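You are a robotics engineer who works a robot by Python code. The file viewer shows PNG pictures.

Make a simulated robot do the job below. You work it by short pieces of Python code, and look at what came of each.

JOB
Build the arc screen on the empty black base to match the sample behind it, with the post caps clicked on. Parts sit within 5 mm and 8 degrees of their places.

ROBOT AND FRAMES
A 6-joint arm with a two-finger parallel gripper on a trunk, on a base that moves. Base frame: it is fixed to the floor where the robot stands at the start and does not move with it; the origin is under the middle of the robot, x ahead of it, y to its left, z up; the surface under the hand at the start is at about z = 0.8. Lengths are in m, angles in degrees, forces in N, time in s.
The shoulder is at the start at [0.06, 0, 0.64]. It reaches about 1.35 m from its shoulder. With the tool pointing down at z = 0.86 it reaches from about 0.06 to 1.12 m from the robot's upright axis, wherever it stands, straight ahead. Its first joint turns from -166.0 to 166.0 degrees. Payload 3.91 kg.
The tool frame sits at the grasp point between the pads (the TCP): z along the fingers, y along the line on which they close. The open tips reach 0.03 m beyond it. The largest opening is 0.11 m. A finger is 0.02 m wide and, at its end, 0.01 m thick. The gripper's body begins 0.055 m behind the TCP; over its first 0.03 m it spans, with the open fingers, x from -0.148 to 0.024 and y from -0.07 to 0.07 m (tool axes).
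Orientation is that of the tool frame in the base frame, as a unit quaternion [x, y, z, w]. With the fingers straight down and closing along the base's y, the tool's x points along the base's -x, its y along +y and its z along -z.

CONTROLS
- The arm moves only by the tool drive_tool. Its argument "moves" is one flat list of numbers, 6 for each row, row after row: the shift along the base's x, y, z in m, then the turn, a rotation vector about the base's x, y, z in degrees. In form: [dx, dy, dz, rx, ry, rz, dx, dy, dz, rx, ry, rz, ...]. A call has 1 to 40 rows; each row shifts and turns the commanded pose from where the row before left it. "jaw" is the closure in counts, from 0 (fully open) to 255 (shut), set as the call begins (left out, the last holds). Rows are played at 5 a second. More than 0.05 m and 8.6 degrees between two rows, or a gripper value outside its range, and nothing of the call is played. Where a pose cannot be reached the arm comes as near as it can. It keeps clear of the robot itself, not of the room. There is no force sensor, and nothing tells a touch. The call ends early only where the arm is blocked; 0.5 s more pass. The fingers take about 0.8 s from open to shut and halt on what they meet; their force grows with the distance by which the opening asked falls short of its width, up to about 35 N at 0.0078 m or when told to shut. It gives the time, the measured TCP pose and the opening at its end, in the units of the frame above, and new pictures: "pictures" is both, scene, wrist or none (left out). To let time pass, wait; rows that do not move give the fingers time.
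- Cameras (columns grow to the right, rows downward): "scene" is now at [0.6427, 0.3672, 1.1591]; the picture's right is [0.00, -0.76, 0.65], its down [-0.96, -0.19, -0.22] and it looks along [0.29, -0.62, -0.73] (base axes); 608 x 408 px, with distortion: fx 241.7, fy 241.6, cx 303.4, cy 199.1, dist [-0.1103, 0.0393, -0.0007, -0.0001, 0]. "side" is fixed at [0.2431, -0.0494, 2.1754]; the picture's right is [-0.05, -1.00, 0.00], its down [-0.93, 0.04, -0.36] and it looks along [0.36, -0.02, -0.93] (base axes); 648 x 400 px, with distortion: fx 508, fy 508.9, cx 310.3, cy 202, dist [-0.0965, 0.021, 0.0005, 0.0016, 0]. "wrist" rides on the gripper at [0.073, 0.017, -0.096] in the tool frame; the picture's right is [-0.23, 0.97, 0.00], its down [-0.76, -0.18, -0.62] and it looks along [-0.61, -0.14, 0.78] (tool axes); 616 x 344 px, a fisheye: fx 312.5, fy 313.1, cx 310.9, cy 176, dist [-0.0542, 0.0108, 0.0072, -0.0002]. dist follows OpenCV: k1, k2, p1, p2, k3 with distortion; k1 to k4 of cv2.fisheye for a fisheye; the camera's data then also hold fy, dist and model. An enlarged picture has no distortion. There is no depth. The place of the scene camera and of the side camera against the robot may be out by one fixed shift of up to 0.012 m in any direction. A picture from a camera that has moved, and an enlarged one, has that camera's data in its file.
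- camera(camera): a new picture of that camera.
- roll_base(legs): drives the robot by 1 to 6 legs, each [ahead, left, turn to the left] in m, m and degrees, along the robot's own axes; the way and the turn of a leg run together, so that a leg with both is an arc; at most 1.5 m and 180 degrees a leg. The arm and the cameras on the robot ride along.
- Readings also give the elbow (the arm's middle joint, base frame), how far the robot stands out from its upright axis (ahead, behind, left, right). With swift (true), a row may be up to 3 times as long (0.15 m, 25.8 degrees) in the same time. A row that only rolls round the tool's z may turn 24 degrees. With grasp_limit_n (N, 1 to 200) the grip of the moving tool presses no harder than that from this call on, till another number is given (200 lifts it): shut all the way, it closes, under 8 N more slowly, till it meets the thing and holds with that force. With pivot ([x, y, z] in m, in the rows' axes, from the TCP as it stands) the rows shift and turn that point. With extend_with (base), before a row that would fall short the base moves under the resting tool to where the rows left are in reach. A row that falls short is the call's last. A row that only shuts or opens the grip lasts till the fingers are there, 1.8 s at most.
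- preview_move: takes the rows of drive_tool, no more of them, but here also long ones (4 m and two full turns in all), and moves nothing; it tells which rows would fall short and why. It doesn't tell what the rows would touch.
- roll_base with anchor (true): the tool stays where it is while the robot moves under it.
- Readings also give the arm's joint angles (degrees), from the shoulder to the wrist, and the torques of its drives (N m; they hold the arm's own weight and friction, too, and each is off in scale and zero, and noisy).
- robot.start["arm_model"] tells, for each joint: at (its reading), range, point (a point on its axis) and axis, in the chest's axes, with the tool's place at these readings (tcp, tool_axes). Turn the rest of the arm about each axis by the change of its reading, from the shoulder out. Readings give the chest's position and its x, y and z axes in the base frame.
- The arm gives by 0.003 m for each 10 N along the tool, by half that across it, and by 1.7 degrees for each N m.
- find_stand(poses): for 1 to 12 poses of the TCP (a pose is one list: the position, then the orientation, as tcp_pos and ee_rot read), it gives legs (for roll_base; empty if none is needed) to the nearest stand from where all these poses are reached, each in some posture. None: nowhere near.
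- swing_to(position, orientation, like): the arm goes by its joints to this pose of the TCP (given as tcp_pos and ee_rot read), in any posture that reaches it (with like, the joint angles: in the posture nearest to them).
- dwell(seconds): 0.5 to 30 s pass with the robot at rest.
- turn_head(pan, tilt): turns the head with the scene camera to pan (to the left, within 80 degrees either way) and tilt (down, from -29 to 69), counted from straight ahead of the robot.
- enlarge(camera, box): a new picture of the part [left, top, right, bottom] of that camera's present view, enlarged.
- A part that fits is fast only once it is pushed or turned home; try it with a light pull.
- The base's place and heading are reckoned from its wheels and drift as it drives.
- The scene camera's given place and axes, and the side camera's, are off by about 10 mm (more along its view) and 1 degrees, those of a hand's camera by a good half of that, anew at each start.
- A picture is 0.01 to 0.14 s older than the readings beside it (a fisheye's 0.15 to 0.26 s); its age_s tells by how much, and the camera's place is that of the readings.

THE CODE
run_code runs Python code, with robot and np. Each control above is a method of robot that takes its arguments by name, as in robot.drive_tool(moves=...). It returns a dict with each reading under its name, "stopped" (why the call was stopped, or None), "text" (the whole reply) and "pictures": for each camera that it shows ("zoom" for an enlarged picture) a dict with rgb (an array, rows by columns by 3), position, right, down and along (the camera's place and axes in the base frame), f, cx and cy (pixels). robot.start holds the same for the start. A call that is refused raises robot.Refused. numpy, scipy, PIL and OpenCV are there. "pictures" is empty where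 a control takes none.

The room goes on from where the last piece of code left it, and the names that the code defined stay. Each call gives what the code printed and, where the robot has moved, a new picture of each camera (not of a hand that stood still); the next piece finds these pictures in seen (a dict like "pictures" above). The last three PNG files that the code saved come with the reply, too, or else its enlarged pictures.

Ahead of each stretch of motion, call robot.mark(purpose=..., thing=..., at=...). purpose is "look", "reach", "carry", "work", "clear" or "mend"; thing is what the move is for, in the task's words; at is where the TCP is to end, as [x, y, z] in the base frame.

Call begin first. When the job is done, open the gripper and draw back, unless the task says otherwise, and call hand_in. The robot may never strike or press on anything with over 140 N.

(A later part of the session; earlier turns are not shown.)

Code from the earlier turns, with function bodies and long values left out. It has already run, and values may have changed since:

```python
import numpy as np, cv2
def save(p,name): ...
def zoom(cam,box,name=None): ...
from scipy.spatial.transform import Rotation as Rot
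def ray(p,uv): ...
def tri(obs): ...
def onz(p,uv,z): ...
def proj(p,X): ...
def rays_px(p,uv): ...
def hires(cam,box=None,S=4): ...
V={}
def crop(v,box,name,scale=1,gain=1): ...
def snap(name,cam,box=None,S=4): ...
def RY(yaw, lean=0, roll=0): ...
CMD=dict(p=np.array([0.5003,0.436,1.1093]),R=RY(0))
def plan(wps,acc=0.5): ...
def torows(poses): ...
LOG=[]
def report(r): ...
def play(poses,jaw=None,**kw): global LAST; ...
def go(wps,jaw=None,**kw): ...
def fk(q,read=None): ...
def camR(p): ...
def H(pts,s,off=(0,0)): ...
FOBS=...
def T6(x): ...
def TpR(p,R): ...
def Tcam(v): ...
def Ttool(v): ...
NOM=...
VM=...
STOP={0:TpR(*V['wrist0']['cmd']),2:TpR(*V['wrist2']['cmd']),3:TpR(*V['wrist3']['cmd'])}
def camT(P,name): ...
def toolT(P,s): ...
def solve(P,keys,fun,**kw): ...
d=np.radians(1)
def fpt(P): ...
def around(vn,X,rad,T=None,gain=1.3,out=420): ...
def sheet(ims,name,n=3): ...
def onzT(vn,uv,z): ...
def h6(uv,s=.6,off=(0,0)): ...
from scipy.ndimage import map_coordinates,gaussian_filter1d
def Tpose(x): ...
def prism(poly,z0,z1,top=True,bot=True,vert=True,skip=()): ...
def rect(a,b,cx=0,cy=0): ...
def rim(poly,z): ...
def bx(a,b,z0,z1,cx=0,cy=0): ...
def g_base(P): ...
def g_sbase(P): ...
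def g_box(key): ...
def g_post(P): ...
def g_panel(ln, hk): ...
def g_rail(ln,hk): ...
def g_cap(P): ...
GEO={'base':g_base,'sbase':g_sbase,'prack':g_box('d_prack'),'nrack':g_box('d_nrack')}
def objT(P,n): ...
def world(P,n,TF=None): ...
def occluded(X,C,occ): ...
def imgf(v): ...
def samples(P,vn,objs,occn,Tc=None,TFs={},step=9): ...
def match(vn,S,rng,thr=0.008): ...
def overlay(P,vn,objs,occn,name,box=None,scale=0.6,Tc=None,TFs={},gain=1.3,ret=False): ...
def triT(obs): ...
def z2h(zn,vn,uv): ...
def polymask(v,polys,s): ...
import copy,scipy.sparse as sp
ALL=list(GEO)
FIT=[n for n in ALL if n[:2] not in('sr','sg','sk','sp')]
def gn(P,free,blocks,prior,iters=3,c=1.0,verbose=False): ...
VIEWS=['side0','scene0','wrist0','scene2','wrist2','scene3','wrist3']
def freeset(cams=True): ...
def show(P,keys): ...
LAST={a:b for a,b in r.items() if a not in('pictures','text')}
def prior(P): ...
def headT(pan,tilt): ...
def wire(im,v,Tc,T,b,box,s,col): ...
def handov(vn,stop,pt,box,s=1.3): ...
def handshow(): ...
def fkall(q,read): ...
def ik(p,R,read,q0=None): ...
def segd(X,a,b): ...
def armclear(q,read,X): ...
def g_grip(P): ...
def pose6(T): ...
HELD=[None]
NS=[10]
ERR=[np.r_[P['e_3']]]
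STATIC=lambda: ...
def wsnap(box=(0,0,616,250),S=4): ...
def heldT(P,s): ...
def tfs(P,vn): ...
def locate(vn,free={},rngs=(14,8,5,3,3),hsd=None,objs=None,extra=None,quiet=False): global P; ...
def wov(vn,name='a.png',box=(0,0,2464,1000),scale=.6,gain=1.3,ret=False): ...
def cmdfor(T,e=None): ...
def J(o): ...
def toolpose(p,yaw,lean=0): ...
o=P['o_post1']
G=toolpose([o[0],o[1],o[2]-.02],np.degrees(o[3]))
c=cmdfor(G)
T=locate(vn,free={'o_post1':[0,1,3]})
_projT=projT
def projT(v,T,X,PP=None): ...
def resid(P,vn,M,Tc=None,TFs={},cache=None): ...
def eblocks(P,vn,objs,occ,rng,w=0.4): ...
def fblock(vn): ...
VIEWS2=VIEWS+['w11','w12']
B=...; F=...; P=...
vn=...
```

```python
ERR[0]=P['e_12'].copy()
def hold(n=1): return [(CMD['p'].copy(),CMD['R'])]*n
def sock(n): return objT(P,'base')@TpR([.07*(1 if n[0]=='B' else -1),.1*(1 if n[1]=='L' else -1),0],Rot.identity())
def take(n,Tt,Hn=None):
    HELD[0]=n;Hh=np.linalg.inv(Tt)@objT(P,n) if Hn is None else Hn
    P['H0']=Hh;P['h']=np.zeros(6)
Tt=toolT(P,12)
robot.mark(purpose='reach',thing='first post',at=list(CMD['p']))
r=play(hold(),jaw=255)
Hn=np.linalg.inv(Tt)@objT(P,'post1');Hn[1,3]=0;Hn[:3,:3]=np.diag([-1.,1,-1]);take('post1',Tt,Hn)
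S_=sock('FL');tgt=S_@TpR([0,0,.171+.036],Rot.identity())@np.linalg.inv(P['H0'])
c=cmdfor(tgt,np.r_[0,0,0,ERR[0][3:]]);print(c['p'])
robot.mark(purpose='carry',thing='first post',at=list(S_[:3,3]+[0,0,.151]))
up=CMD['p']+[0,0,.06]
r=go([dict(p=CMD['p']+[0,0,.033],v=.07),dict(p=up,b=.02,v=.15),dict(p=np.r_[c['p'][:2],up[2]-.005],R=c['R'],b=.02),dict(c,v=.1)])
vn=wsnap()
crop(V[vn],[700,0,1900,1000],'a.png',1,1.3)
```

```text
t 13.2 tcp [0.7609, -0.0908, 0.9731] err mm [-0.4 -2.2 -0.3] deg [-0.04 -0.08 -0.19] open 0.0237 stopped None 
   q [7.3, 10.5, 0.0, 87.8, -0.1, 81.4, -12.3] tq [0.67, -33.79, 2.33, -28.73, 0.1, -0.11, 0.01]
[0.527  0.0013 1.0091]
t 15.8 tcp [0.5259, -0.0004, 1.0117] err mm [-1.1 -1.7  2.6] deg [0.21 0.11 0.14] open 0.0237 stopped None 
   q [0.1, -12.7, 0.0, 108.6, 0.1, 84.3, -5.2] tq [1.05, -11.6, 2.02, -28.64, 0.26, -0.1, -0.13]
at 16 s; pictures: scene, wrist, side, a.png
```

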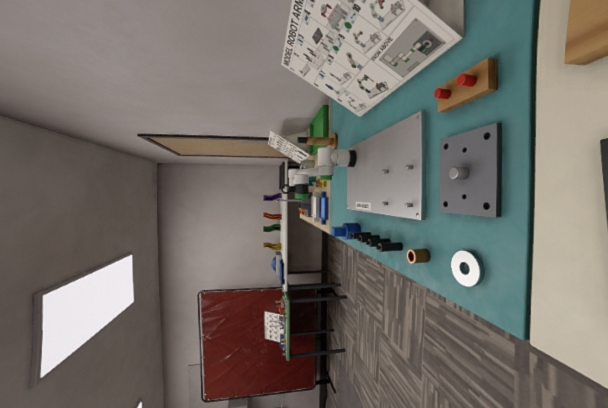

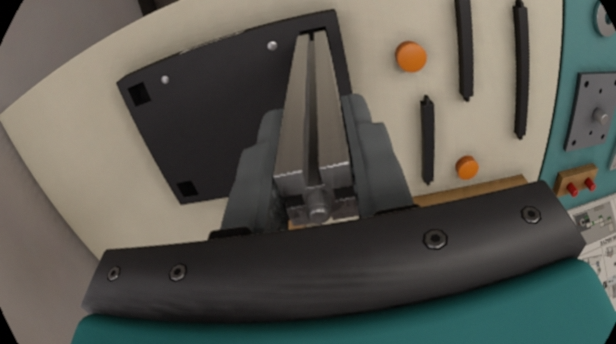

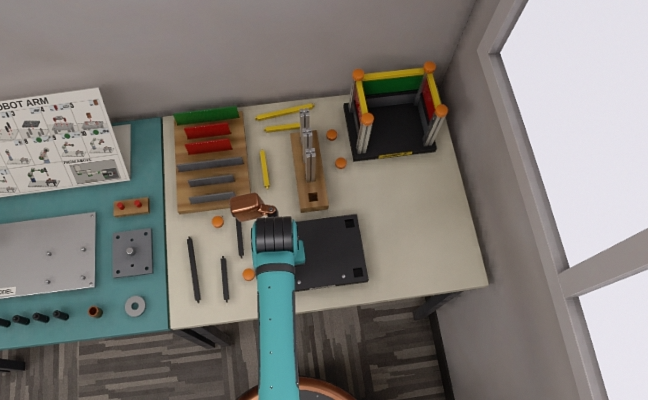

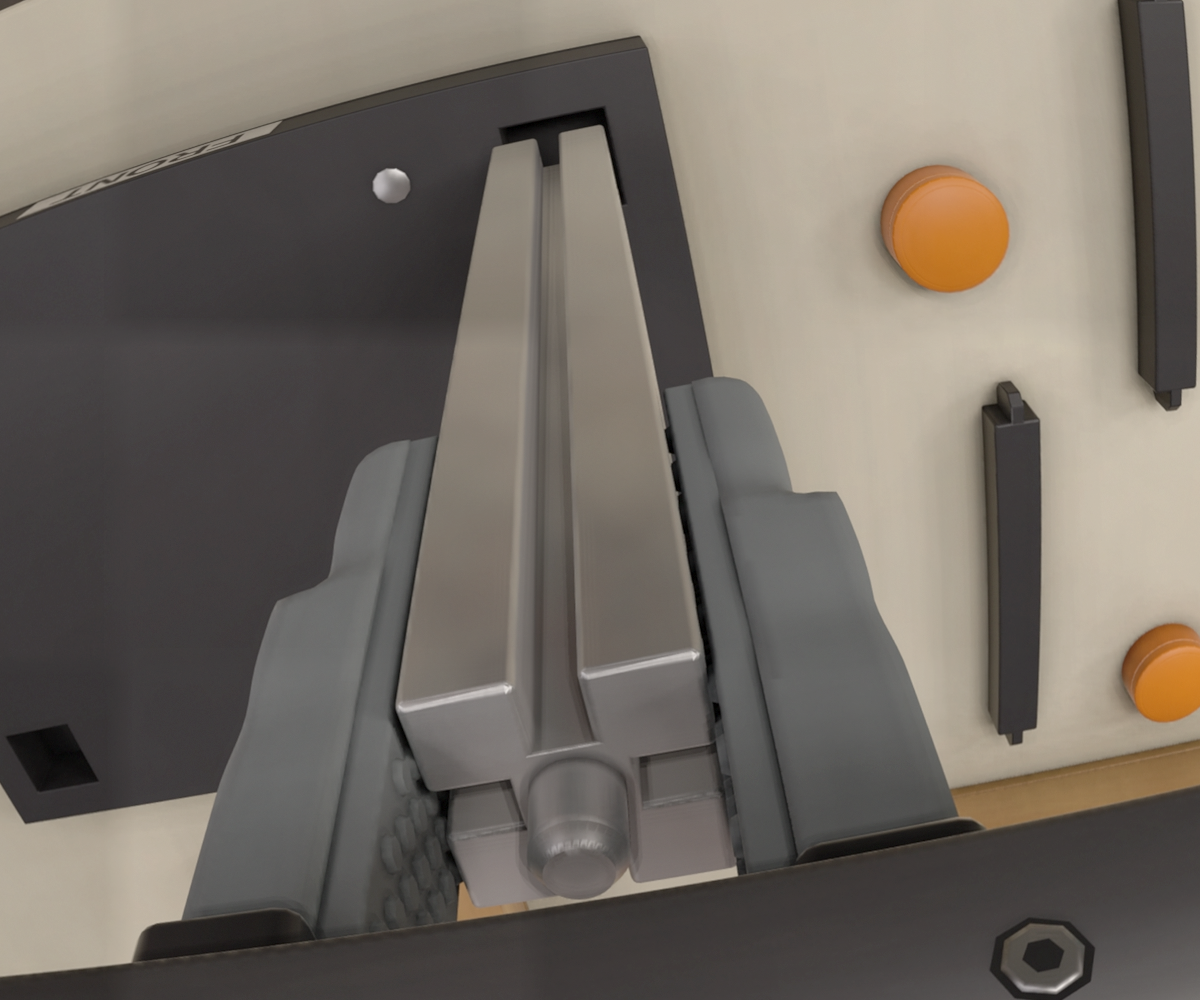

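```python
P['d_plen']=np.array([.19,.19]);P['d_post']=np.array([.012,.0025,.005])
def g_post(P):
    w,s,c=P['d_post'];L,Lc=P['d_plen'];m=(w+s)/2;hh=(w-s)/2;E=[];B=[bx(c,c,-Lc,0)]
    for i in(1,-1):
        for j in(1,-1):
            e=prism(rect(hh,hh,i*m,j*m),-L,0,True,True,True)
            inner=(np.abs(e[:,0,0])<s+1e-6)&(np.abs(e[:,0,1])<s+1e-6)&(np.arange(12)>=8)
            E.append(e[~inner]);B.append(bx(hh,hh,-L,0,i*m,j*m))
    e=prism(rect(c,c),-Lc,0,False,True,False);u=(e[:,1]-e[:,0]);e[:,0]+=u*.35;e[:,1]-=u*.35;E.append(e)
    B.append(bx(.004,.004,0,.009))
    return np.concatenate(E),B
for n in GEO:
    if 'post' in n: GEO[n]=g_post
P['d_bev']=np.array([.0005,.0004])
def bevk(n): return 0 if 'post' in n else 1 if n[0] in 'ky' or n[:2] in('sy','sk') else None
_samples=samples
def samples(P,vn,objs,occn,Tc=None,TFs={},step=9):
    S=_samples(P,vn,objs,occn,Tc,TFs,step);Tc=camT(P,vn) if Tc is None else Tc;v=V[vn]
    for n in list(S):
        k=bevk(n);s=S[n]
        if k is None: s['dl']=np.zeros((len(s['I']),3));continue
        W=world(P,n,TFs.get(n))[0][s['I']];X=W[:,0]+s['t'][:,None]*(W[:,1]-W[:,0]);vd=Tc[:3,3]-X;dist=np.linalg.norm(vd,axis=1);vd/=dist[:,None]
        n1,n2=W[:,2],W[:,3];f1=(n1*vd).sum(1);f2=(n2*vd).sum(1);sil=np.minimum(f1,f2)<0
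        m=np.abs(f2)[:,None]*n1+np.abs(f1)[:,None]*n2;m/=np.linalg.norm(m,axis=1,keepdims=True)
        m[~sil]=((n1+n2)/2**.5)[~sil];s['dl']=m-n1-n2
        keep=sil|(P['d_bev'][k]*v['f']/dist<1.8)
        s['u']=projT(v,Tc,X+s['dl']*P['d_bev'][k]);s['sil']=sil
        S[n]={a:b[keep] for a,b in s.items()}
        if keep.sum()==0: del S[n]
    return S
def match(vn,S,rng,thr=0.008):
    F=imgf(V[vn]);ss=np.arange(-rng-2,rng+2.01,.5);out={}
    for n,s in S.items():
        u,nn=s['u'],s['n'];tg=np.c_[nn[:,1],-nn[:,0]];pr=0
        for k in(-2.5,-1,1,2.5):
            g=(u[:,None]+ss[None,:,None]*nn[:,None]+k*tg[:,None]).astype(np.float32)
            pr=pr+cv2.remap(F,g[...,0],g[...,1],cv2.INTER_LINEAR)/4
        G=np.linalg.norm(gaussian_filter1d(pr,1.0,axis=1,order=1),axis=2)*2
        pk=(G[:,1:-1]>=G[:,:-2])&(G[:,1:-1]>G[:,2:])&(G[:,1:-1]>thr)&(np.abs(ss[1:-1])<=rng)
        sc=np.where(pk,np.minimum(G[:,1:-1],0.06)*np.exp(-.5*(ss[1:-1]/(0.7*rng))**2),0);j=sc.argmax(1)+1;ok=sc.max(1)>0;ii=np.arange(len(u))
        a,b,c=G[ii,j-1],G[ii,j],G[ii,j+1];off=ss[j]+.5*.5*(a-c)/np.minimum(a-2*b+c,-1e-9)
        if ok.sum(): out[n]=dict(I=s['I'][ok],t=s['t'][ok],n=nn[ok],u=(u+off[:,None]*nn)[ok],off=off[ok],dl=s['dl'][ok])
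    return out
def resid(P,vn,M,Tc=None,TFs={},cache=None):
    Tc=camT(P,vn) if Tc is None else Tc;X=[]
    if not M: return np.zeros(0)
    for n,s in M.items():
        if cache is not None and n in cache: W=cache[n]
        else:
            W=world(P,n,TFs.get(n))[0]
            if cache is not None: cache[n]=W
        k=bevk(n)
        X.append(W[s['I'],0]+s['t'][:,None]*(W[s['I'],1]-W[s['I'],0])+(0 if k is None else s['dl']*P['d_bev'][k]))
    u=projT(V[vn],Tc,np.concatenate(X),P)
    return ((u-np.concatenate([s['u'] for s in M.values()]))*np.concatenate([s['n'] for s in M.values()])).sum(1)
# refit the standing model with bevels, sizes at their round values
P['d_rail'][0]=.007;P['d_railh'][:]=.014
for rng,cc in((4,1),(3,.8),(3,.7),(3,.7)):
    B=sum([eblocks(P,v_,FIT,ALL,rng) for v_ in VIEWS2],[])+[fblock(v) for v in FOBS]
    F=freeset();F.update({'i_'+c_:range(4) for c_ in('wrist','scene','side')});F['d_bev']=[0,1];F['d_post']=[1]
    P=gn(P,F,B,lambda P:np.r_[prior(P),P['i_wrist']/.002,P['i_scene']/.002,P['i_side']/.002],iters=1,c=cc)
print(np.median(np.abs(gn.res)));show(P,[k for k in F if k[0]!='o' or k in('o_base','o_post1')])
vn='w13';ERR[0][:3]=0;P['e_13'][:3]=[0,0,.002]
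locate(vn,free={'d_plen':[0,1]})
wov(vn,'a.png',(900,0,1700,1000),1.3)
zoom('wrist',[285,10,340,65],'foot')
```

```text
0.23957570192776717
zt [799.03]
d_base [ 94.75 124.79  23.11  70.   100.    12.29]
d_post [12.    2.41  5.  ]
d_cap [15.95 12.77]
d_pan [ 2.04 63.93 93.95]
d_rail [ 6.99 56.29 86.09]
d_railh [13.37 13.22]
d_ten [2.32 8.  ]
d_nrack [141.84 104.74  24.54]
d_prack [119.7   39.83  34.21]
o_base [604.83 -92.18 822.16] [4.89 0.   0.  ]
o_post1 [761.39 -88.64 993.21] [ 4.9   0.03 -0.07]
m_wrist [-2.7   5.27  5.16] [ 0.2  -0.31 -0.27]
m_sceneA [-12.27   8.68 -15.15] [-0.49  0.32 -0.8 ]
m_sceneB [ -7.82   3.41 -13.2 ] [-0.56  0.45 -0.6 ]
m_side [ 2.41 10.12 14.3 ] [-0.33  0.16  0.19]
e_0 [ 0.06  0.41 -0.48] [0.03 0.01 0.13]
e_2 [-0.7  -0.14  1.88] [0.03 0.05 0.  ]
e_3 [ 0.26 -1.49 -0.58] [ 0.01  0.05 -0.  ]
e_11 [ 0.07 -0.13 -0.38] [-0.04  0.06 -0.02]
e_12 [ 0.32  1.36 -0.4 ] [-0.07 -0.16 -0.15]
e_13 [ 0.  0. -0.] [-0. -0. -0.]
fing [ 9.27 29.98 54.96]
i_wrist [-0.31 -1.01  0.03 -0.36]
i_scene [ 0.19 -1.53  0.36  0.18]
i_side [ 0.41 -1.03  0.36 -0.08]
d_bev [0.78 0.77]
w13 n 545 med 0.20 {'base': '197/0.2', 'cap1': '24/0.3', 'cap2': '23/0.3', 'k1': '62/0.2', 'k2': '66/0.1', 'k3': '71/0.4', 'post1': '102/0.1'}
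  tool err mm [-0.47 -0.42  5.59] deg [0.2  0.06 0.15] sd [0.22 0.19 0.12 0.03 0.06 0.02]
  held in tool [ -0.29  -0.51 -20.66] d [ 0.96 -0.51  0.37] [-0.12  0.27 -0.05] sd [0.31 0.1  0.37 0.05 0.16 0.28]
  held in world [ 526.97    0.32 1035.35] [5.11 0.11 0.44]
d_plen [189.54 189.9 ]
at 16 s; pictures: a.png, foot.png
```

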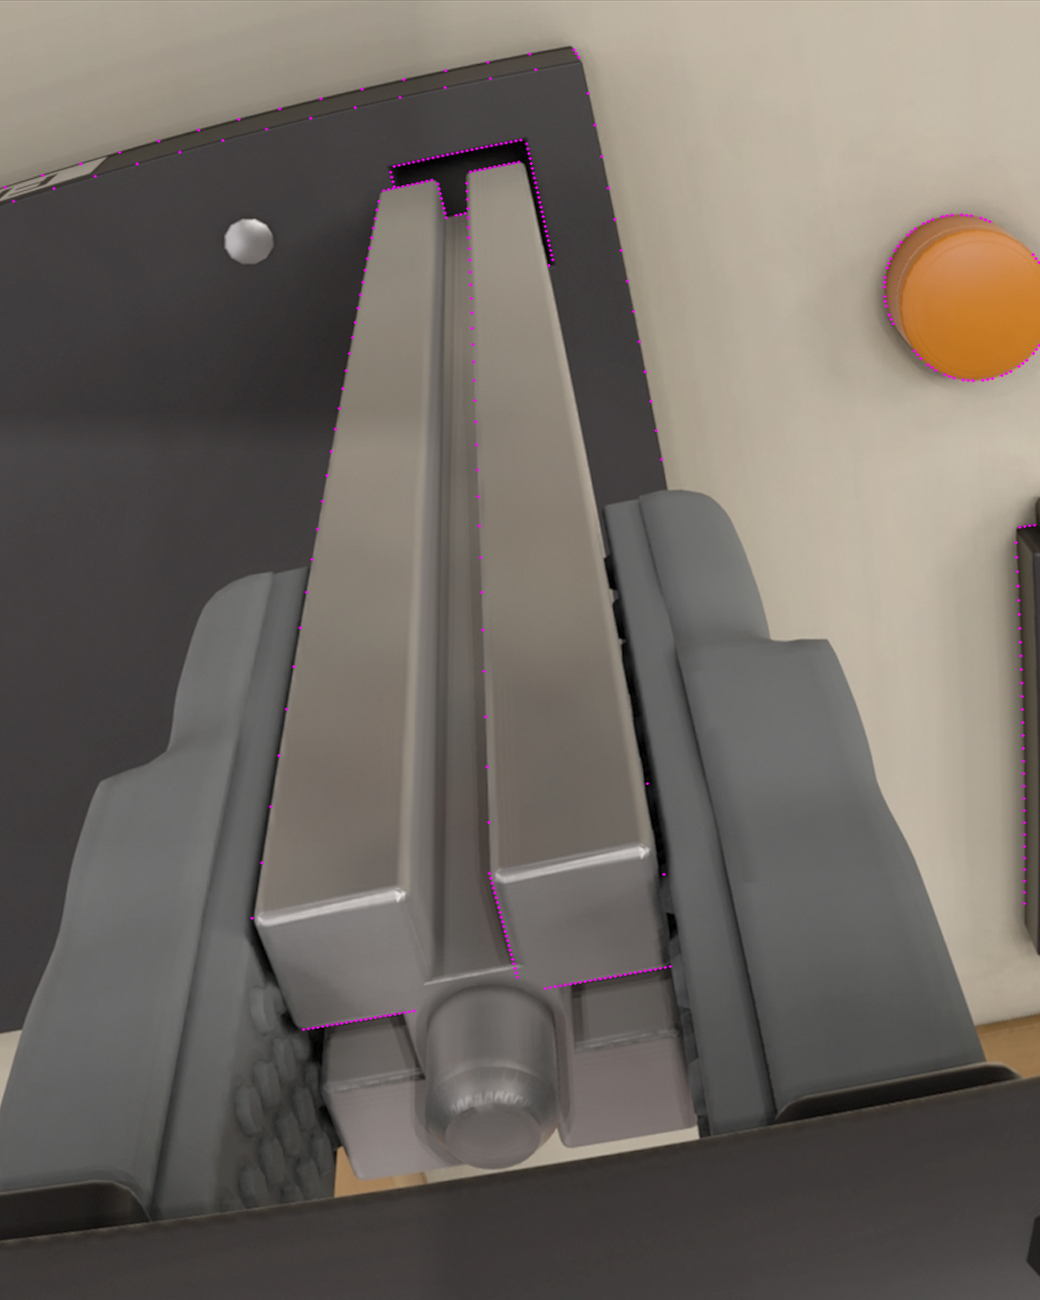

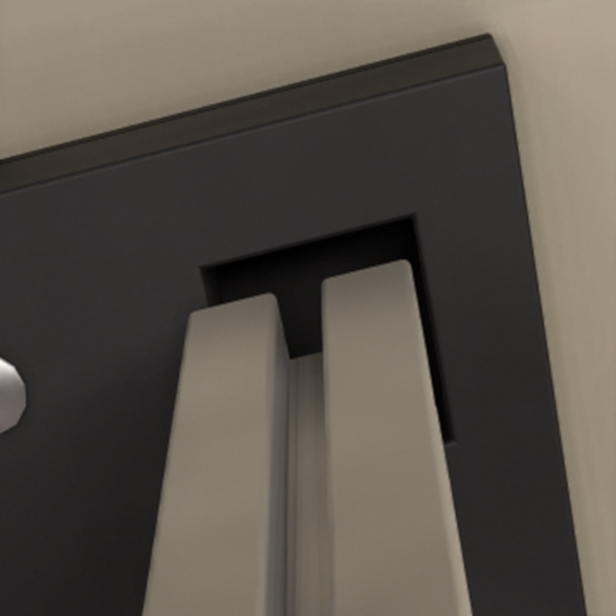

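```python
P['d_plen']=np.array([.19,.19]);P['d_bev']=np.array([.0008,.0008])
def Tz(z,x=0,y=0): return TpR([x,y,z],Rot.identity())
def aim(Tobj):
    """command for the held part to be at Tobj"""
    return cmdfor(Tobj@np.linalg.inv(P['H0']@T6(P['h'])))
def rel(vn,Tref,pts):
    T=np.linalg.inv(Tref)@heldT(P,VM[vn][1]);w=pose6(T)
    print('  REL',[((T@np.r_[p,1])[:3]*1000).round(2).tolist() for p in pts],'yaw,rx,ry',np.degrees(w[3:]).round(2));return T
FOOT=[(0,0,-.19),(0,0,0)]
locate('w13');rel('w13',sock('FL'),FOOT)
r=go([dict(aim(sock('FL')@Tz(.19+.003)),v=.05)])
vn=wsnap();locate(vn,hsd=[.0003]*3+[.1*d]*3);rel(vn,sock('FL'),FOOT)
wov(vn,'a.png',(1050,50,1450,400),2.5)
```

```text
w13 n 546 med 0.19 {'base': '197/0.2', 'cap1': '24/0.3', 'cap2': '23/0.3', 'k1': '62/0.1', 'k2': '66/0.1', 'k3': '71/0.4', 'post1': '103/0.1'}
  tool err mm [-0.45 -0.45  5.6 ] deg [0.2  0.06 0.15] sd [0.22 0.19 0.12 0.03 0.06 0.02]
  held in tool [ -0.29  -0.51 -20.68] d [ 0.95 -0.51  0.39] [-0.13  0.25 -0.08] sd [0.3  0.1  0.36 0.04 0.08 0.28]
  held in world [ 526.98    0.29 1035.39] [5.09 0.1  0.42]
  REL [[-1.09, -0.9, 23.23], [0.31, -1.23, 213.23]] yaw,rx,ry [0.2  0.1  0.42]
t 16.8 tcp [0.5255, -0.0002, 0.9894] err mm [-1.3 -2.7  0.5] deg [0.17 0.3  0.34] open 0.0237 stopped None 
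   q [0.0, -12.7, 0.0, 110.8, 0.1, 81.7, -5.0] tq [0.52, -11.7, 1.63, -28.45, 0.37, -0.17, -0.09]
w14 n 524 med 0.19 {'base': '192/0.2', 'cap1': '14/0.3', 'cap2': '23/0.3', 'k1': '55/0.2', 'k2': '68/0.1', 'k3': '72/0.4', 'post1': '100/0.1'}
  tool err mm [ 0.31 -0.14  2.3 ] deg [0.37 0.18 0.36] sd [0.19 0.17 0.11 0.03 0.06 0.02]
  held in tool [ -0.29  -0.5  -20.68] d [ 0.95 -0.5   0.39] [-0.13  0.25 -0.08] sd [0.15 0.06 0.18 0.03 0.05 0.09]
  held in world [ 527.37    1.75 1011.86] [5.1  0.17 0.11]
  REL [[0.47, 0.76, -0.3], [0.83, 0.2, 189.7]] yaw,rx,ry [0.21 0.17 0.11]
at 17 s; pictures: scene, wrist, side, a.png
```

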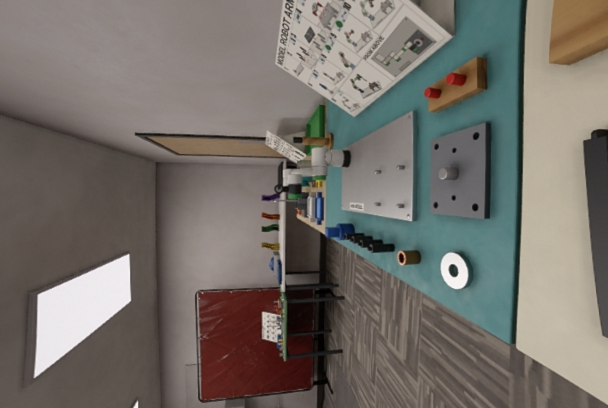

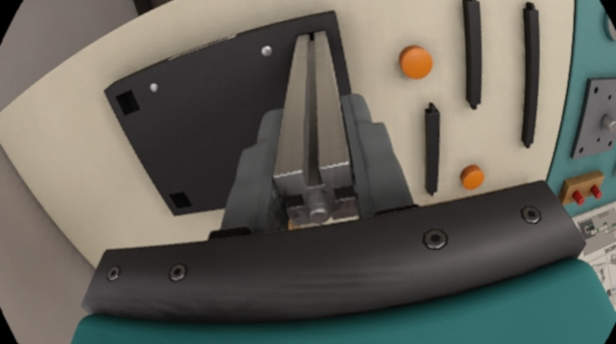

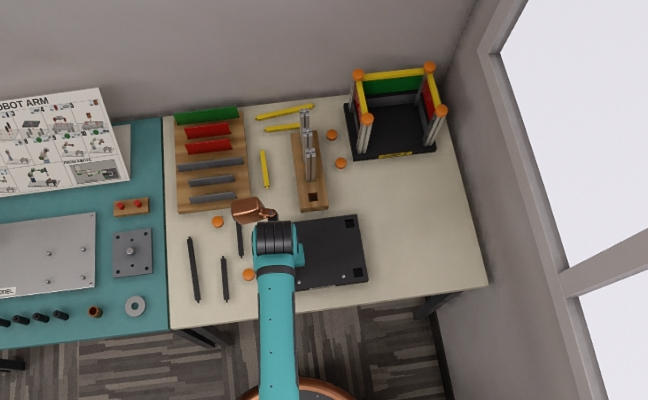

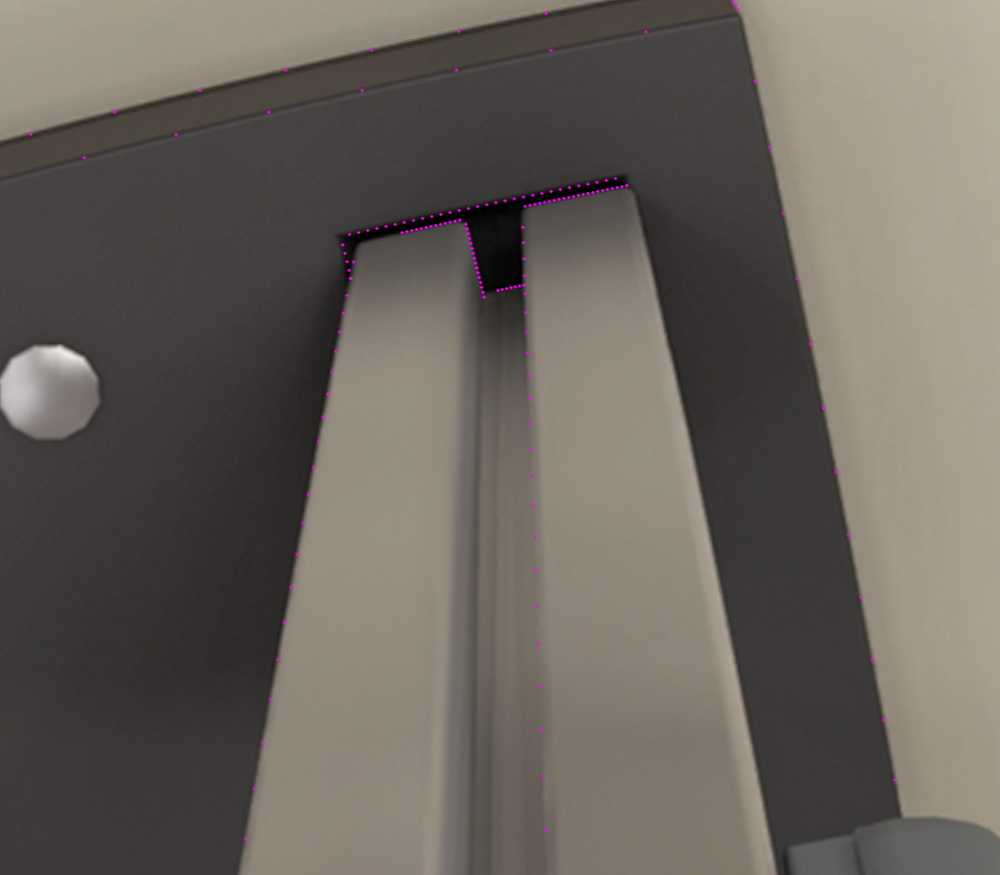

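```python
RD0=dict(LOG[0][2])
def study():
    for p,R,rd in LOG:
        a,M=fk(rd['joint angles'],RD0);q=ik(p,R,RD0,rd['joint angles'])
        print(rd['time_s'],'cmd',p,'read',((np.array(rd['tcp_pos'])-p)*1000).round(1),'fk',((a-p)*1000).round(1),'dq',(np.array(rd['joint angles'])-q).round(2)[[0,1,3,4,5,6]],rd['chest axes'][2][:2],rd['joint torques'][:4])
study()
for s in STOP: print(s,STOP[s][:3,3],(P['e_%s'%s][:3]*1000).round(2),np.degrees(P['e_%s'%s][3:]).round(2))
crop(V[vn],[1050,50,1450,400],'a.png',2.5,2)
```

```text
4.7 cmd [0.65 0.16 1.1 ] read [-2.7 -2.   2.5] fk [-5.9 -2.8  4.7] dq [ 0.09 -0.56  0.13 -0.04  0.44  0.02] [0.003, 0.0006] [0.15, -23.78, 1.73, -27.25]
7.7 cmd [ 0.765 -0.083  1.09 ] read [-2.1 -2.6 -0.9] fk [-5.9 -3.9  3.8] dq [ 0.29 -0.57  0.34 -0.25  0.06 -0.18] [0.0039, -0.0003] [0.11, -34.13, 2.04, -27.21]
11.3 cmd [ 0.7613 -0.0886  0.9734] read [-2.  -1.1 -0.7] fk [-5.8 -2.3  2.8] dq [ 0.19 -0.71  0.62 -0.2  -0.35  0.14] [0.0038, -0.0004] [0.18, -32.85, 2.61, -27.86]
13.2 cmd [ 0.7613 -0.0886  0.9734] read [-0.4 -2.2 -0.3] fk [-4.5 -2.1  2.2] dq [ 0.19 -0.51  0.42 -0.1  -0.15 -0.06] [0.0041, -0.0004] [0.67, -33.79, 2.33, -28.73]
15.8 cmd [0.527  0.0013 1.0091] read [-1.1 -1.7  2.6] fk [-4.  -2.8  3.7] dq [ 0.41 -0.37 -0.07  0.14  0.54 -0.49] [0.0021, 0.0] [1.05, -11.6, 2.02, -28.64]
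16.8 cmd [0.5268 0.0025 0.9889] read [-1.3 -2.7  0.5] fk [-3.1 -3.2  2.9] dq [ 0.48 -0.28 -0.06  0.21  0.46 -0.67] [0.0021, 0.0] [0.52, -11.7, 1.63, -28.45]
0 [0.5003 0.436  1.1093] [ 0.06  0.41 -0.48] [0.03 0.01 0.13]
2 [0.65 0.16 1.1 ] [-0.7  -0.14  1.88] [0.03 0.05 0.  ]
3 [ 0.765 -0.083  1.09 ] [ 0.26 -1.49 -0.58] [ 0.01  0.05 -0.  ]
11 [ 0.765 -0.083  1.09 ] [ 0.07 -0.13 -0.38] [-0.04  0.06 -0.02]
12 [ 0.7613 -0.0886  0.9734] [ 0.32  1.36 -0.4 ] [-0.07 -0.16 -0.15]
13 [0.527  0.0013 1.0091] [-0.45 -0.45  5.6 ] [0.2  0.06 0.15]
14 [0.5268 0.0025 0.9889] [ 0.31 -0.14  2.3 ] [0.37 0.18 0.36]
at 17 s; pictures: a.png
```

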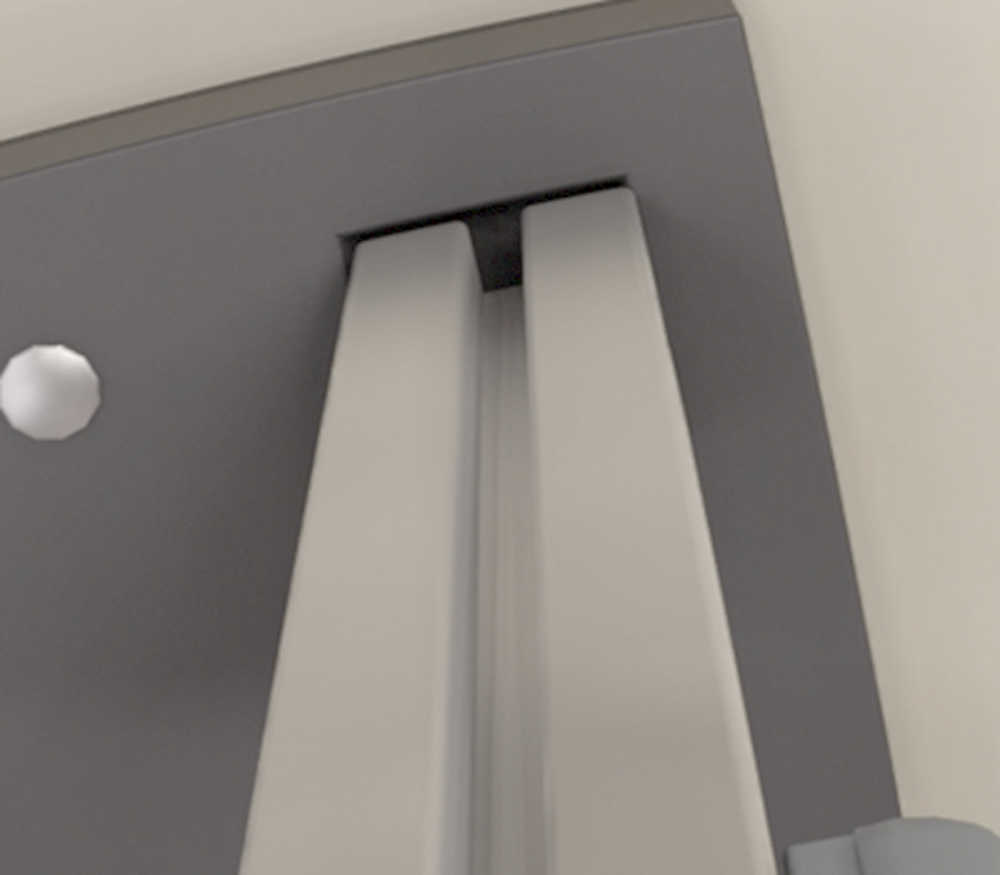

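```python
print(V['w13']['position']-V['w14']['position'])
def nudge(dw,n=2,jaw=None,R=None):
    p=CMD['p'].copy();R1=CMD['R'] if R is None else R;rv=(R1*CMD['R'].inv()).as_rotvec();R_=CMD['R']
    return play([(p+np.array(dw)*(i+1)/n,Rot.from_rotvec(rv*(i+1)/n)*R_) for i in range(n)],jaw)
Rb=objT(P,'base')[:3,:3]
r=nudge(Rb@[-.00047,-.00076,.0003])
vn=wsnap();locate(vn,hsd=[.0003]*3+[.1*d]*3);rel(vn,sock('FL'),FOOT)
crop(V[vn],[1050,50,1450,400],'a.png',2.5,2)
```

```text
[-0.0001 -0.0015  0.0218]
t 18.3 tcp [0.5252, -0.0014, 0.9904] err mm [-1.2 -3.1  1.2] deg [0.17 0.19 0.34] open 0.0237 stopped None 
   q [0.0, -12.8, 0.0, 110.9, 0.2, 81.7, -5.1] tq [-0.01, -10.97, 1.53, -28.02, 0.21, -0.16, -0.02]
w15 n 533 med 0.20 {'base': '200/0.2', 'cap1': '14/0.3', 'cap2': '23/0.4', 'k1': '55/0.2', 'k2': '68/0.1', 'k3': '72/0.4', 'post1': '101/0.2'}
  tool err mm [-0.32 -0.68  2.05] deg [0.37 0.13 0.37] sd [0.19 0.15 0.11 0.03 0.06 0.02]
  held in tool [ -0.3   -0.51 -20.68] d [ 0.97 -0.51  0.39] [-0.14  0.22 -0.09] sd [0.15 0.06 0.18 0.03 0.05 0.09]
  held in world [ 526.34    0.41 1011.9 ] [5.1  0.16 0.02]
  REL [[-0.4, -0.51, -0.26], [-0.32, -1.06, 189.74]] yaw,rx,ry [0.21 0.16 0.02]
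at 18 s; pictures: scene, wrist, side, a.png
```

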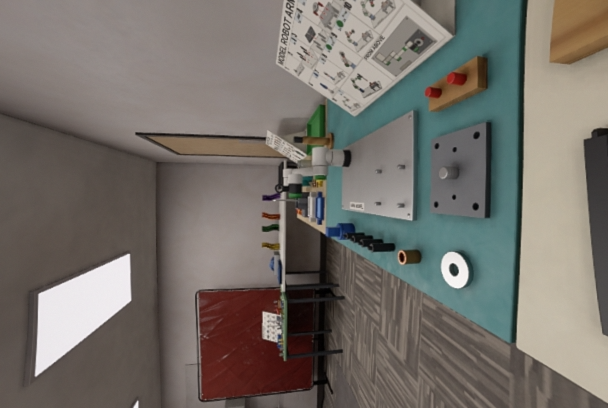

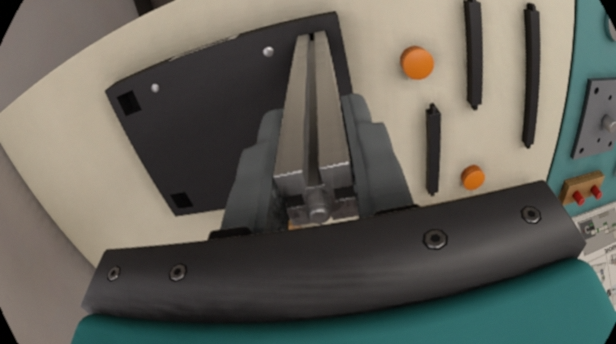

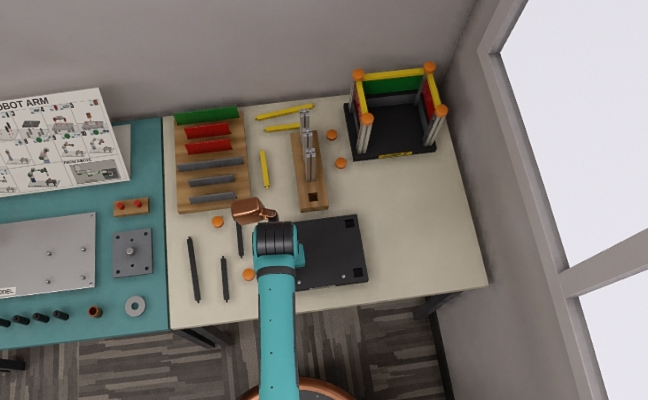

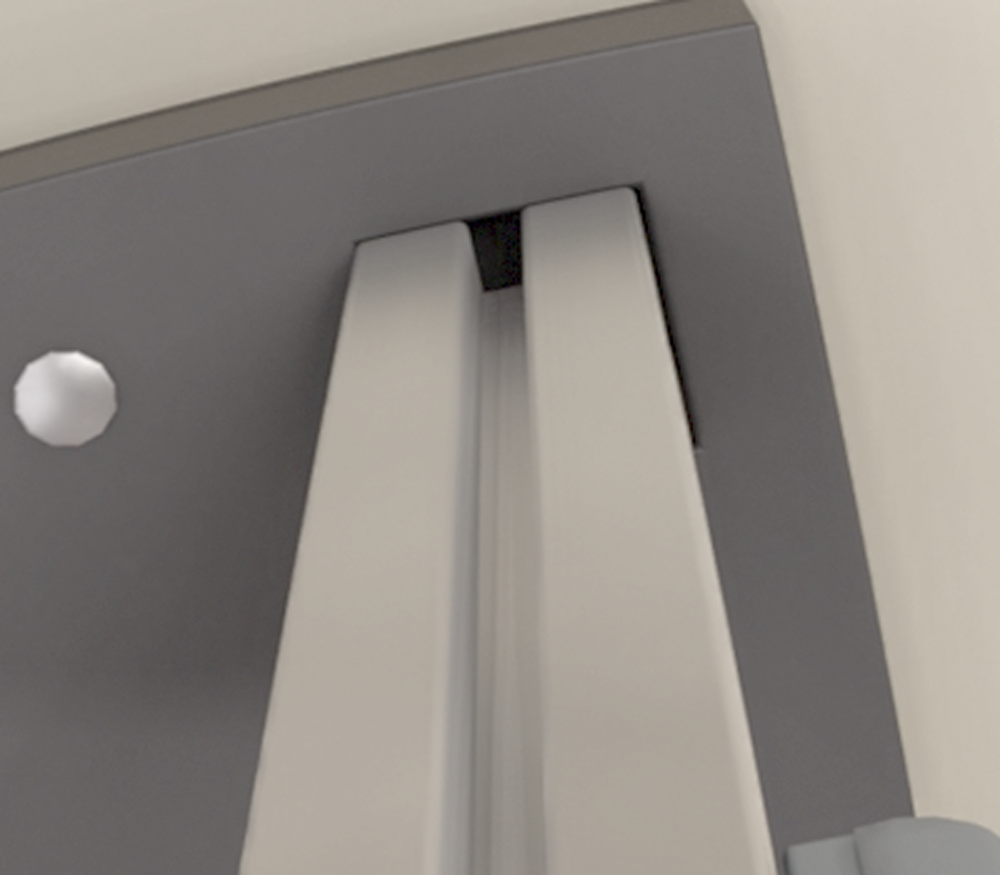

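```python
def steps(ds,jaw=None,frame=None):
    p=CMD['p'].copy();out=[]
    for s_ in ds: p=p+(Rb if frame is None else frame)@np.array(s_,float)/1000;out.append((p.copy(),CMD['R']))
    return play(out,jaw)
r=steps([(.2,.25,0),(.15,.2,-.2),(0,0,-.5),(0,0,-1),(0,0,-1.3)])
vn=wsnap();locate(vn,hsd=[.0003]*3+[.1*d]*3);rel(vn,sock('FL'),FOOT)
crop(V[vn],[1050,50,1450,400],'a.png',2.5,2)
```

```text
t 19.7 tcp [0.5267, 0.0004, 0.9859] err mm [ 0.  -1.8 -0.3] deg [0.29 0.19 0.34] open 0.0237 stopped None 
   q [0.1, -12.7, 0.0, 111.2, 0.2, 81.3, -5.2] tq [0.74, -10.61, 2.02, -28.28, 0.19, -0.23, -0.05]
w16 n 518 med 0.21 {'base': '201/0.3', 'cap1': '14/0.2', 'cap2': '23/0.2', 'k1': '54/0.1', 'k2': '68/0.1', 'k3': '72/0.4', 'post1': '86/0.1'}
  tool err mm [ 0.21 -0.35  1.72] deg [0.34 0.17 0.37] sd [0.19 0.15 0.11 0.03 0.06 0.02]
  held in tool [ -0.29  -0.5  -20.69] d [ 0.96 -0.5   0.4 ] [-0.14  0.23 -0.09] sd [0.16 0.06 0.19 0.04 0.09 0.09]
  held in world [ 527.18    1.23 1008.58] [5.1  0.13 0.08]
  REL [[0.34, 0.12, -3.57], [0.59, -0.31, 186.42]] yaw,rx,ry [0.21 0.13 0.08]
at 20 s; pictures: scene, wrist, side, a.png
```

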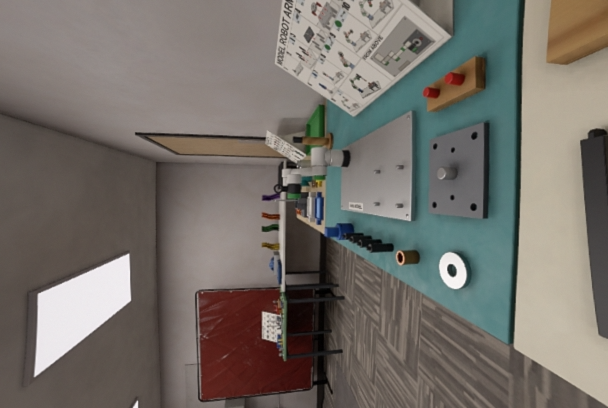

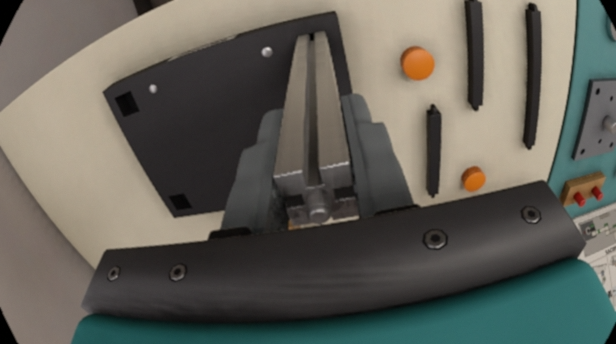

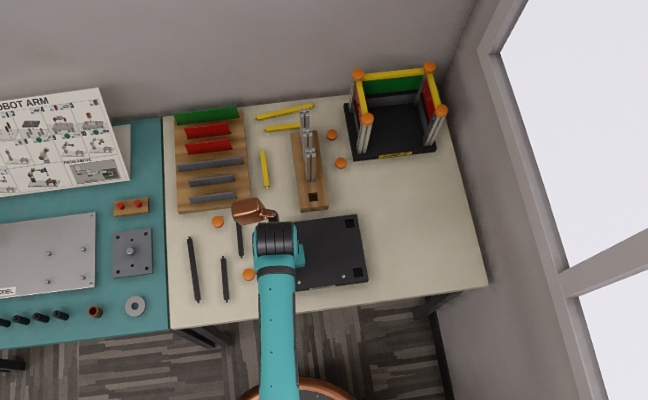

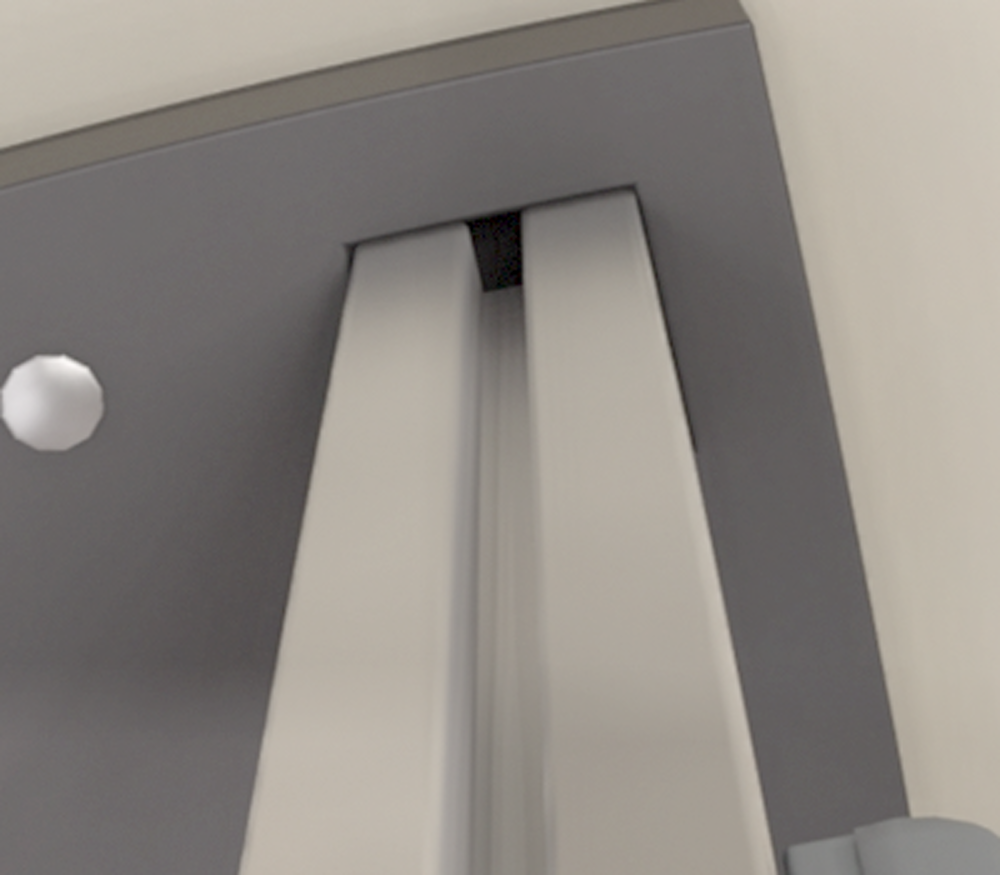

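```python
robot.mark(purpose='work',thing='first post',at=list(CMD['p']-[0,0,.02]))
r=steps([(-.3,.1,-3),(-.1,.1,-5),(0,0,-5),(0,0,-4),(0,0,-3)])
vn=wsnap();locate(vn,hsd=[.0003,.0003,.001]+[.1*d]*3);rel(vn,sock('FL'),FOOT)
wov(vn)
```

```text
t 20.9 tcp [0.5243, 0.0, 0.9719] err mm [-2.  -2.3  5.7] deg [0.18 0.07 0.34] open 0.0237 stopped None 
   q [0.0, -12.6, 0.0, 112.8, 0.1, 79.6, -5.1] tq [1.36, -4.63, 2.21, -21.97, 0.12, -0.08, -0.08]
w17 n 505 med 0.19 {'base': '198/0.3', 'cap1': '8/0.2', 'cap2': '23/0.3', 'k1': '50/0.1', 'k2': '74/0.1', 'k3': '72/0.3', 'post1': '80/0.1'}
  tool err mm [ 0.2  -0.49  5.66] deg [0.29 0.13 0.35] sd [0.16 0.14 0.1  0.03 0.06 0.02]
  held in tool [ -0.29  -0.5  -20.69] d [ 0.95 -0.5   0.4 ] [-0.14  0.23 -0.09] sd [0.19 0.06 0.23 0.04 0.09 0.09]
  held in world [526.74   1.27 992.53] [5.09 0.09 0.05]
  REL [[-0.01, 0.06, -19.63], [0.15, -0.23, 170.37]] yaw,rx,ry [0.2  0.09 0.05]
at 21 s; pictures: scene, wrist, side, a.png
```

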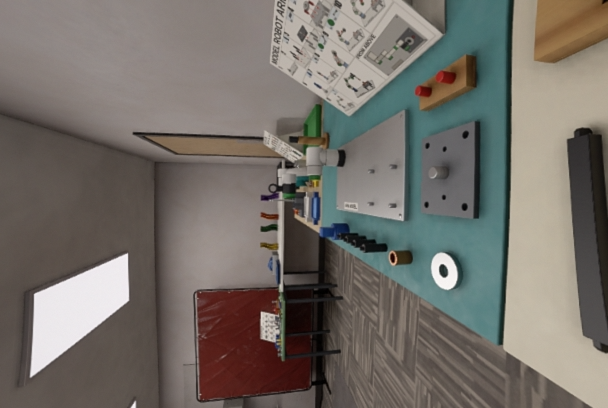

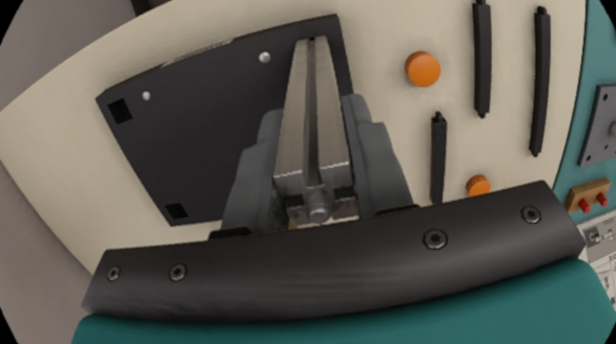

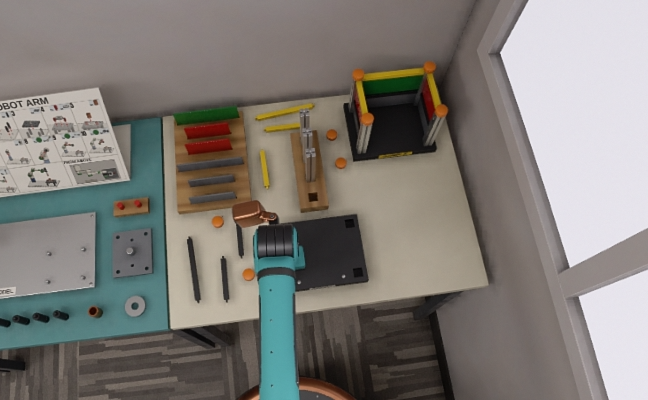

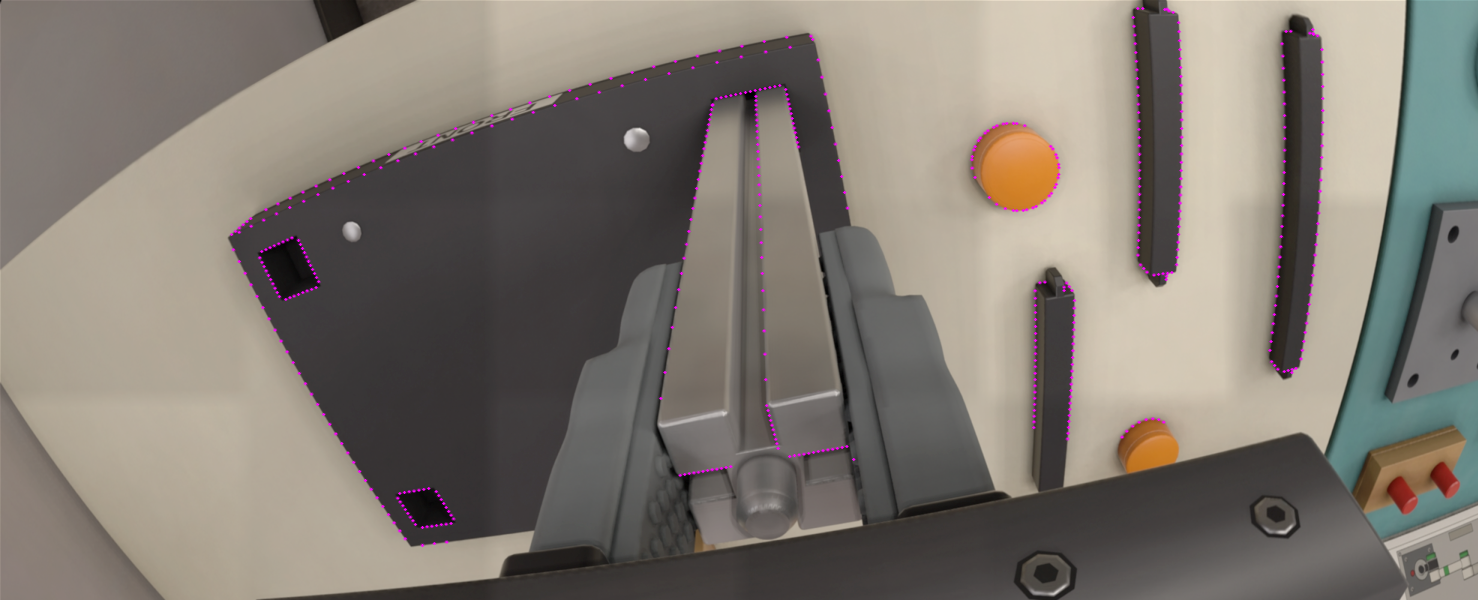

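```python
robot.mark(purpose='work',thing='first post (light pull)',at=list(CMD['p']+[0,0,.006]))
r=steps([(0,0,3),(0,0,2.8)])
vn=wsnap();ERR[0][2]=.001;P['e_%d'%NS[0]][2]=.001;locate(vn,hsd=[.0003,.0003,.001]+[.1*d]*3);rel(vn,sock('FL'),FOOT)
crop(V[vn],[1050,50,1450,400],'a.png',1.5,2)
```

```text
t 21.6 tcp [0.5246, 0.0009, 0.972] err mm [-1.7 -1.4  0. ] deg [0.29 0.19 0.34] open 0.0237 stopped None 
   q [0.1, -12.6, 0.0, 112.6, 0.2, 79.8, -5.2] tq [0.16, -10.37, 1.72, -28.64, 0.1, -0.15, -0.01]
w18 n 506 med 0.18 {'base': '198/0.3', 'cap1': '8/0.2', 'cap2': '23/0.2', 'k1': '50/0.1', 'k2': '74/0.1', 'k3': '72/0.3', 'post1': '81/0.1'}
  tool err mm [ 0.8  -0.58 -0.05] deg [0.33 0.29 0.36] sd [0.17 0.14 0.1  0.03 0.06 0.02]
  held in tool [ -0.29  -0.51 -20.69] d [ 0.95 -0.51  0.4 ] [-0.14  0.24 -0.09] sd [0.19 0.06 0.23 0.04 0.09 0.09]
  held in world [527.39   1.17 992.62] [5.09 0.14 0.21]
  REL [[0.11, 0.07, -19.54], [0.8, -0.39, 170.46]] yaw,rx,ry [0.2  0.14 0.21]
at 22 s; pictures: scene, wrist, side, a.png
```

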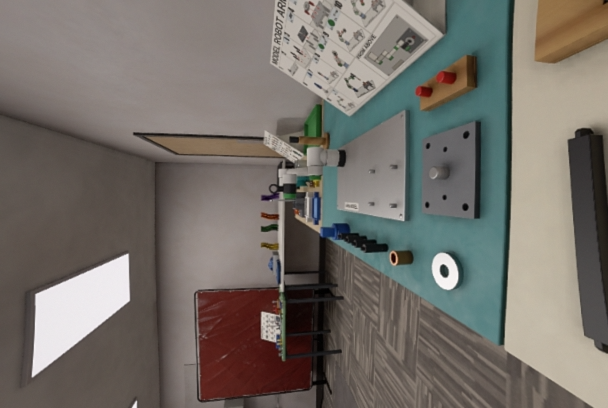

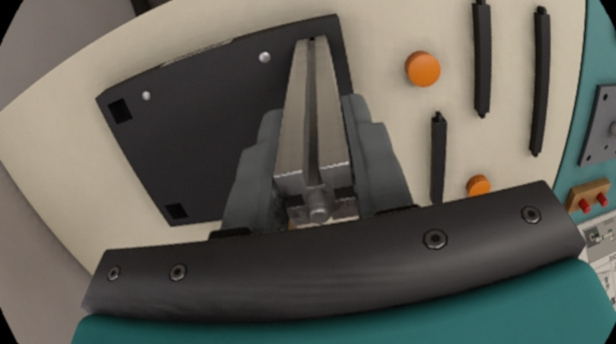

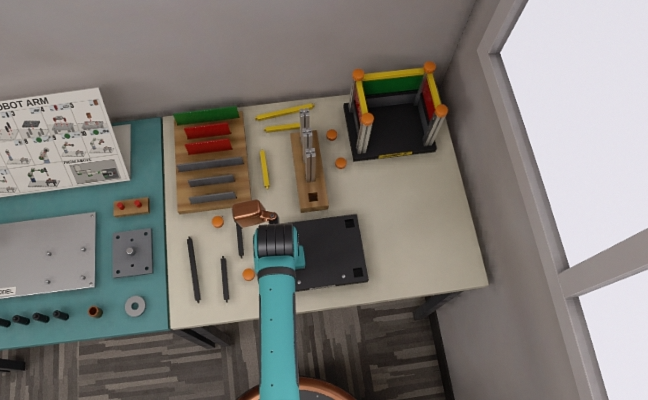

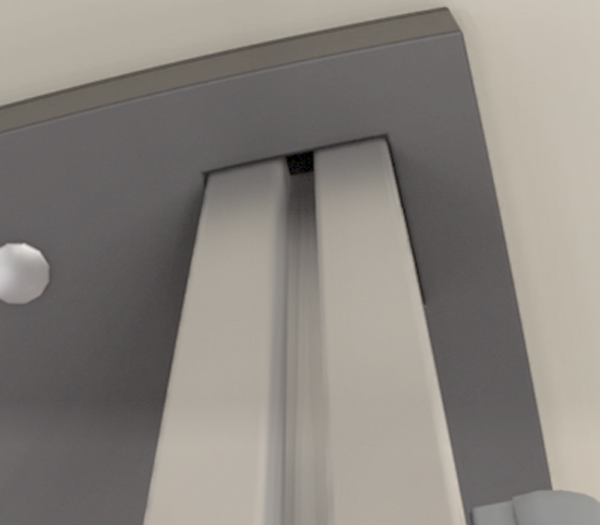

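```python
r=steps([(0,0,1.25),(0,0,1.25)])
vn=wsnap();locate(vn,hsd=[.0003,.0003,.001]+[.1*d]*3);rel(vn,sock('FL'),FOOT)
crop(V[vn],[1050,50,1450,400],'a.png',1.5,2)
```

```text
t 22.3 tcp [0.5251, -0.0003, 0.9746] err mm [-1.2 -2.6  0.1] deg [0.17 0.19 0.34] open 0.0237 stopped None 
   q [0.0, -12.6, 0.0, 112.4, 0.1, 80.0, -5.1] tq [0.62, -11.06, 2.08, -29.26, 0.25, 0.01, -0.1]
w19 n 506 med 0.19 {'base': '199/0.3', 'cap1': '9/0.3', 'cap2': '23/0.2', 'k1': '50/0.1', 'k2': '70/0.1', 'k3': '72/0.3', 'post1': '83/0.1'}
  tool err mm [ 0.48 -0.43  0.43] deg [0.31 0.13 0.36] sd [0.17 0.14 0.1  0.03 0.06 0.02]
  held in tool [ -0.29  -0.5  -20.69] d [ 0.96 -0.5   0.4 ] [-0.14  0.24 -0.08] sd [0.19 0.06 0.23 0.04 0.09 0.09]
  held in world [527.02   1.32 995.6 ] [5.09 0.11 0.05]
  REL [[0.26, 0.16, -16.56], [0.44, -0.2, 173.44]] yaw,rx,ry [0.21 0.11 0.05]
at 22 s; pictures: scene, wrist, side, a.png
```

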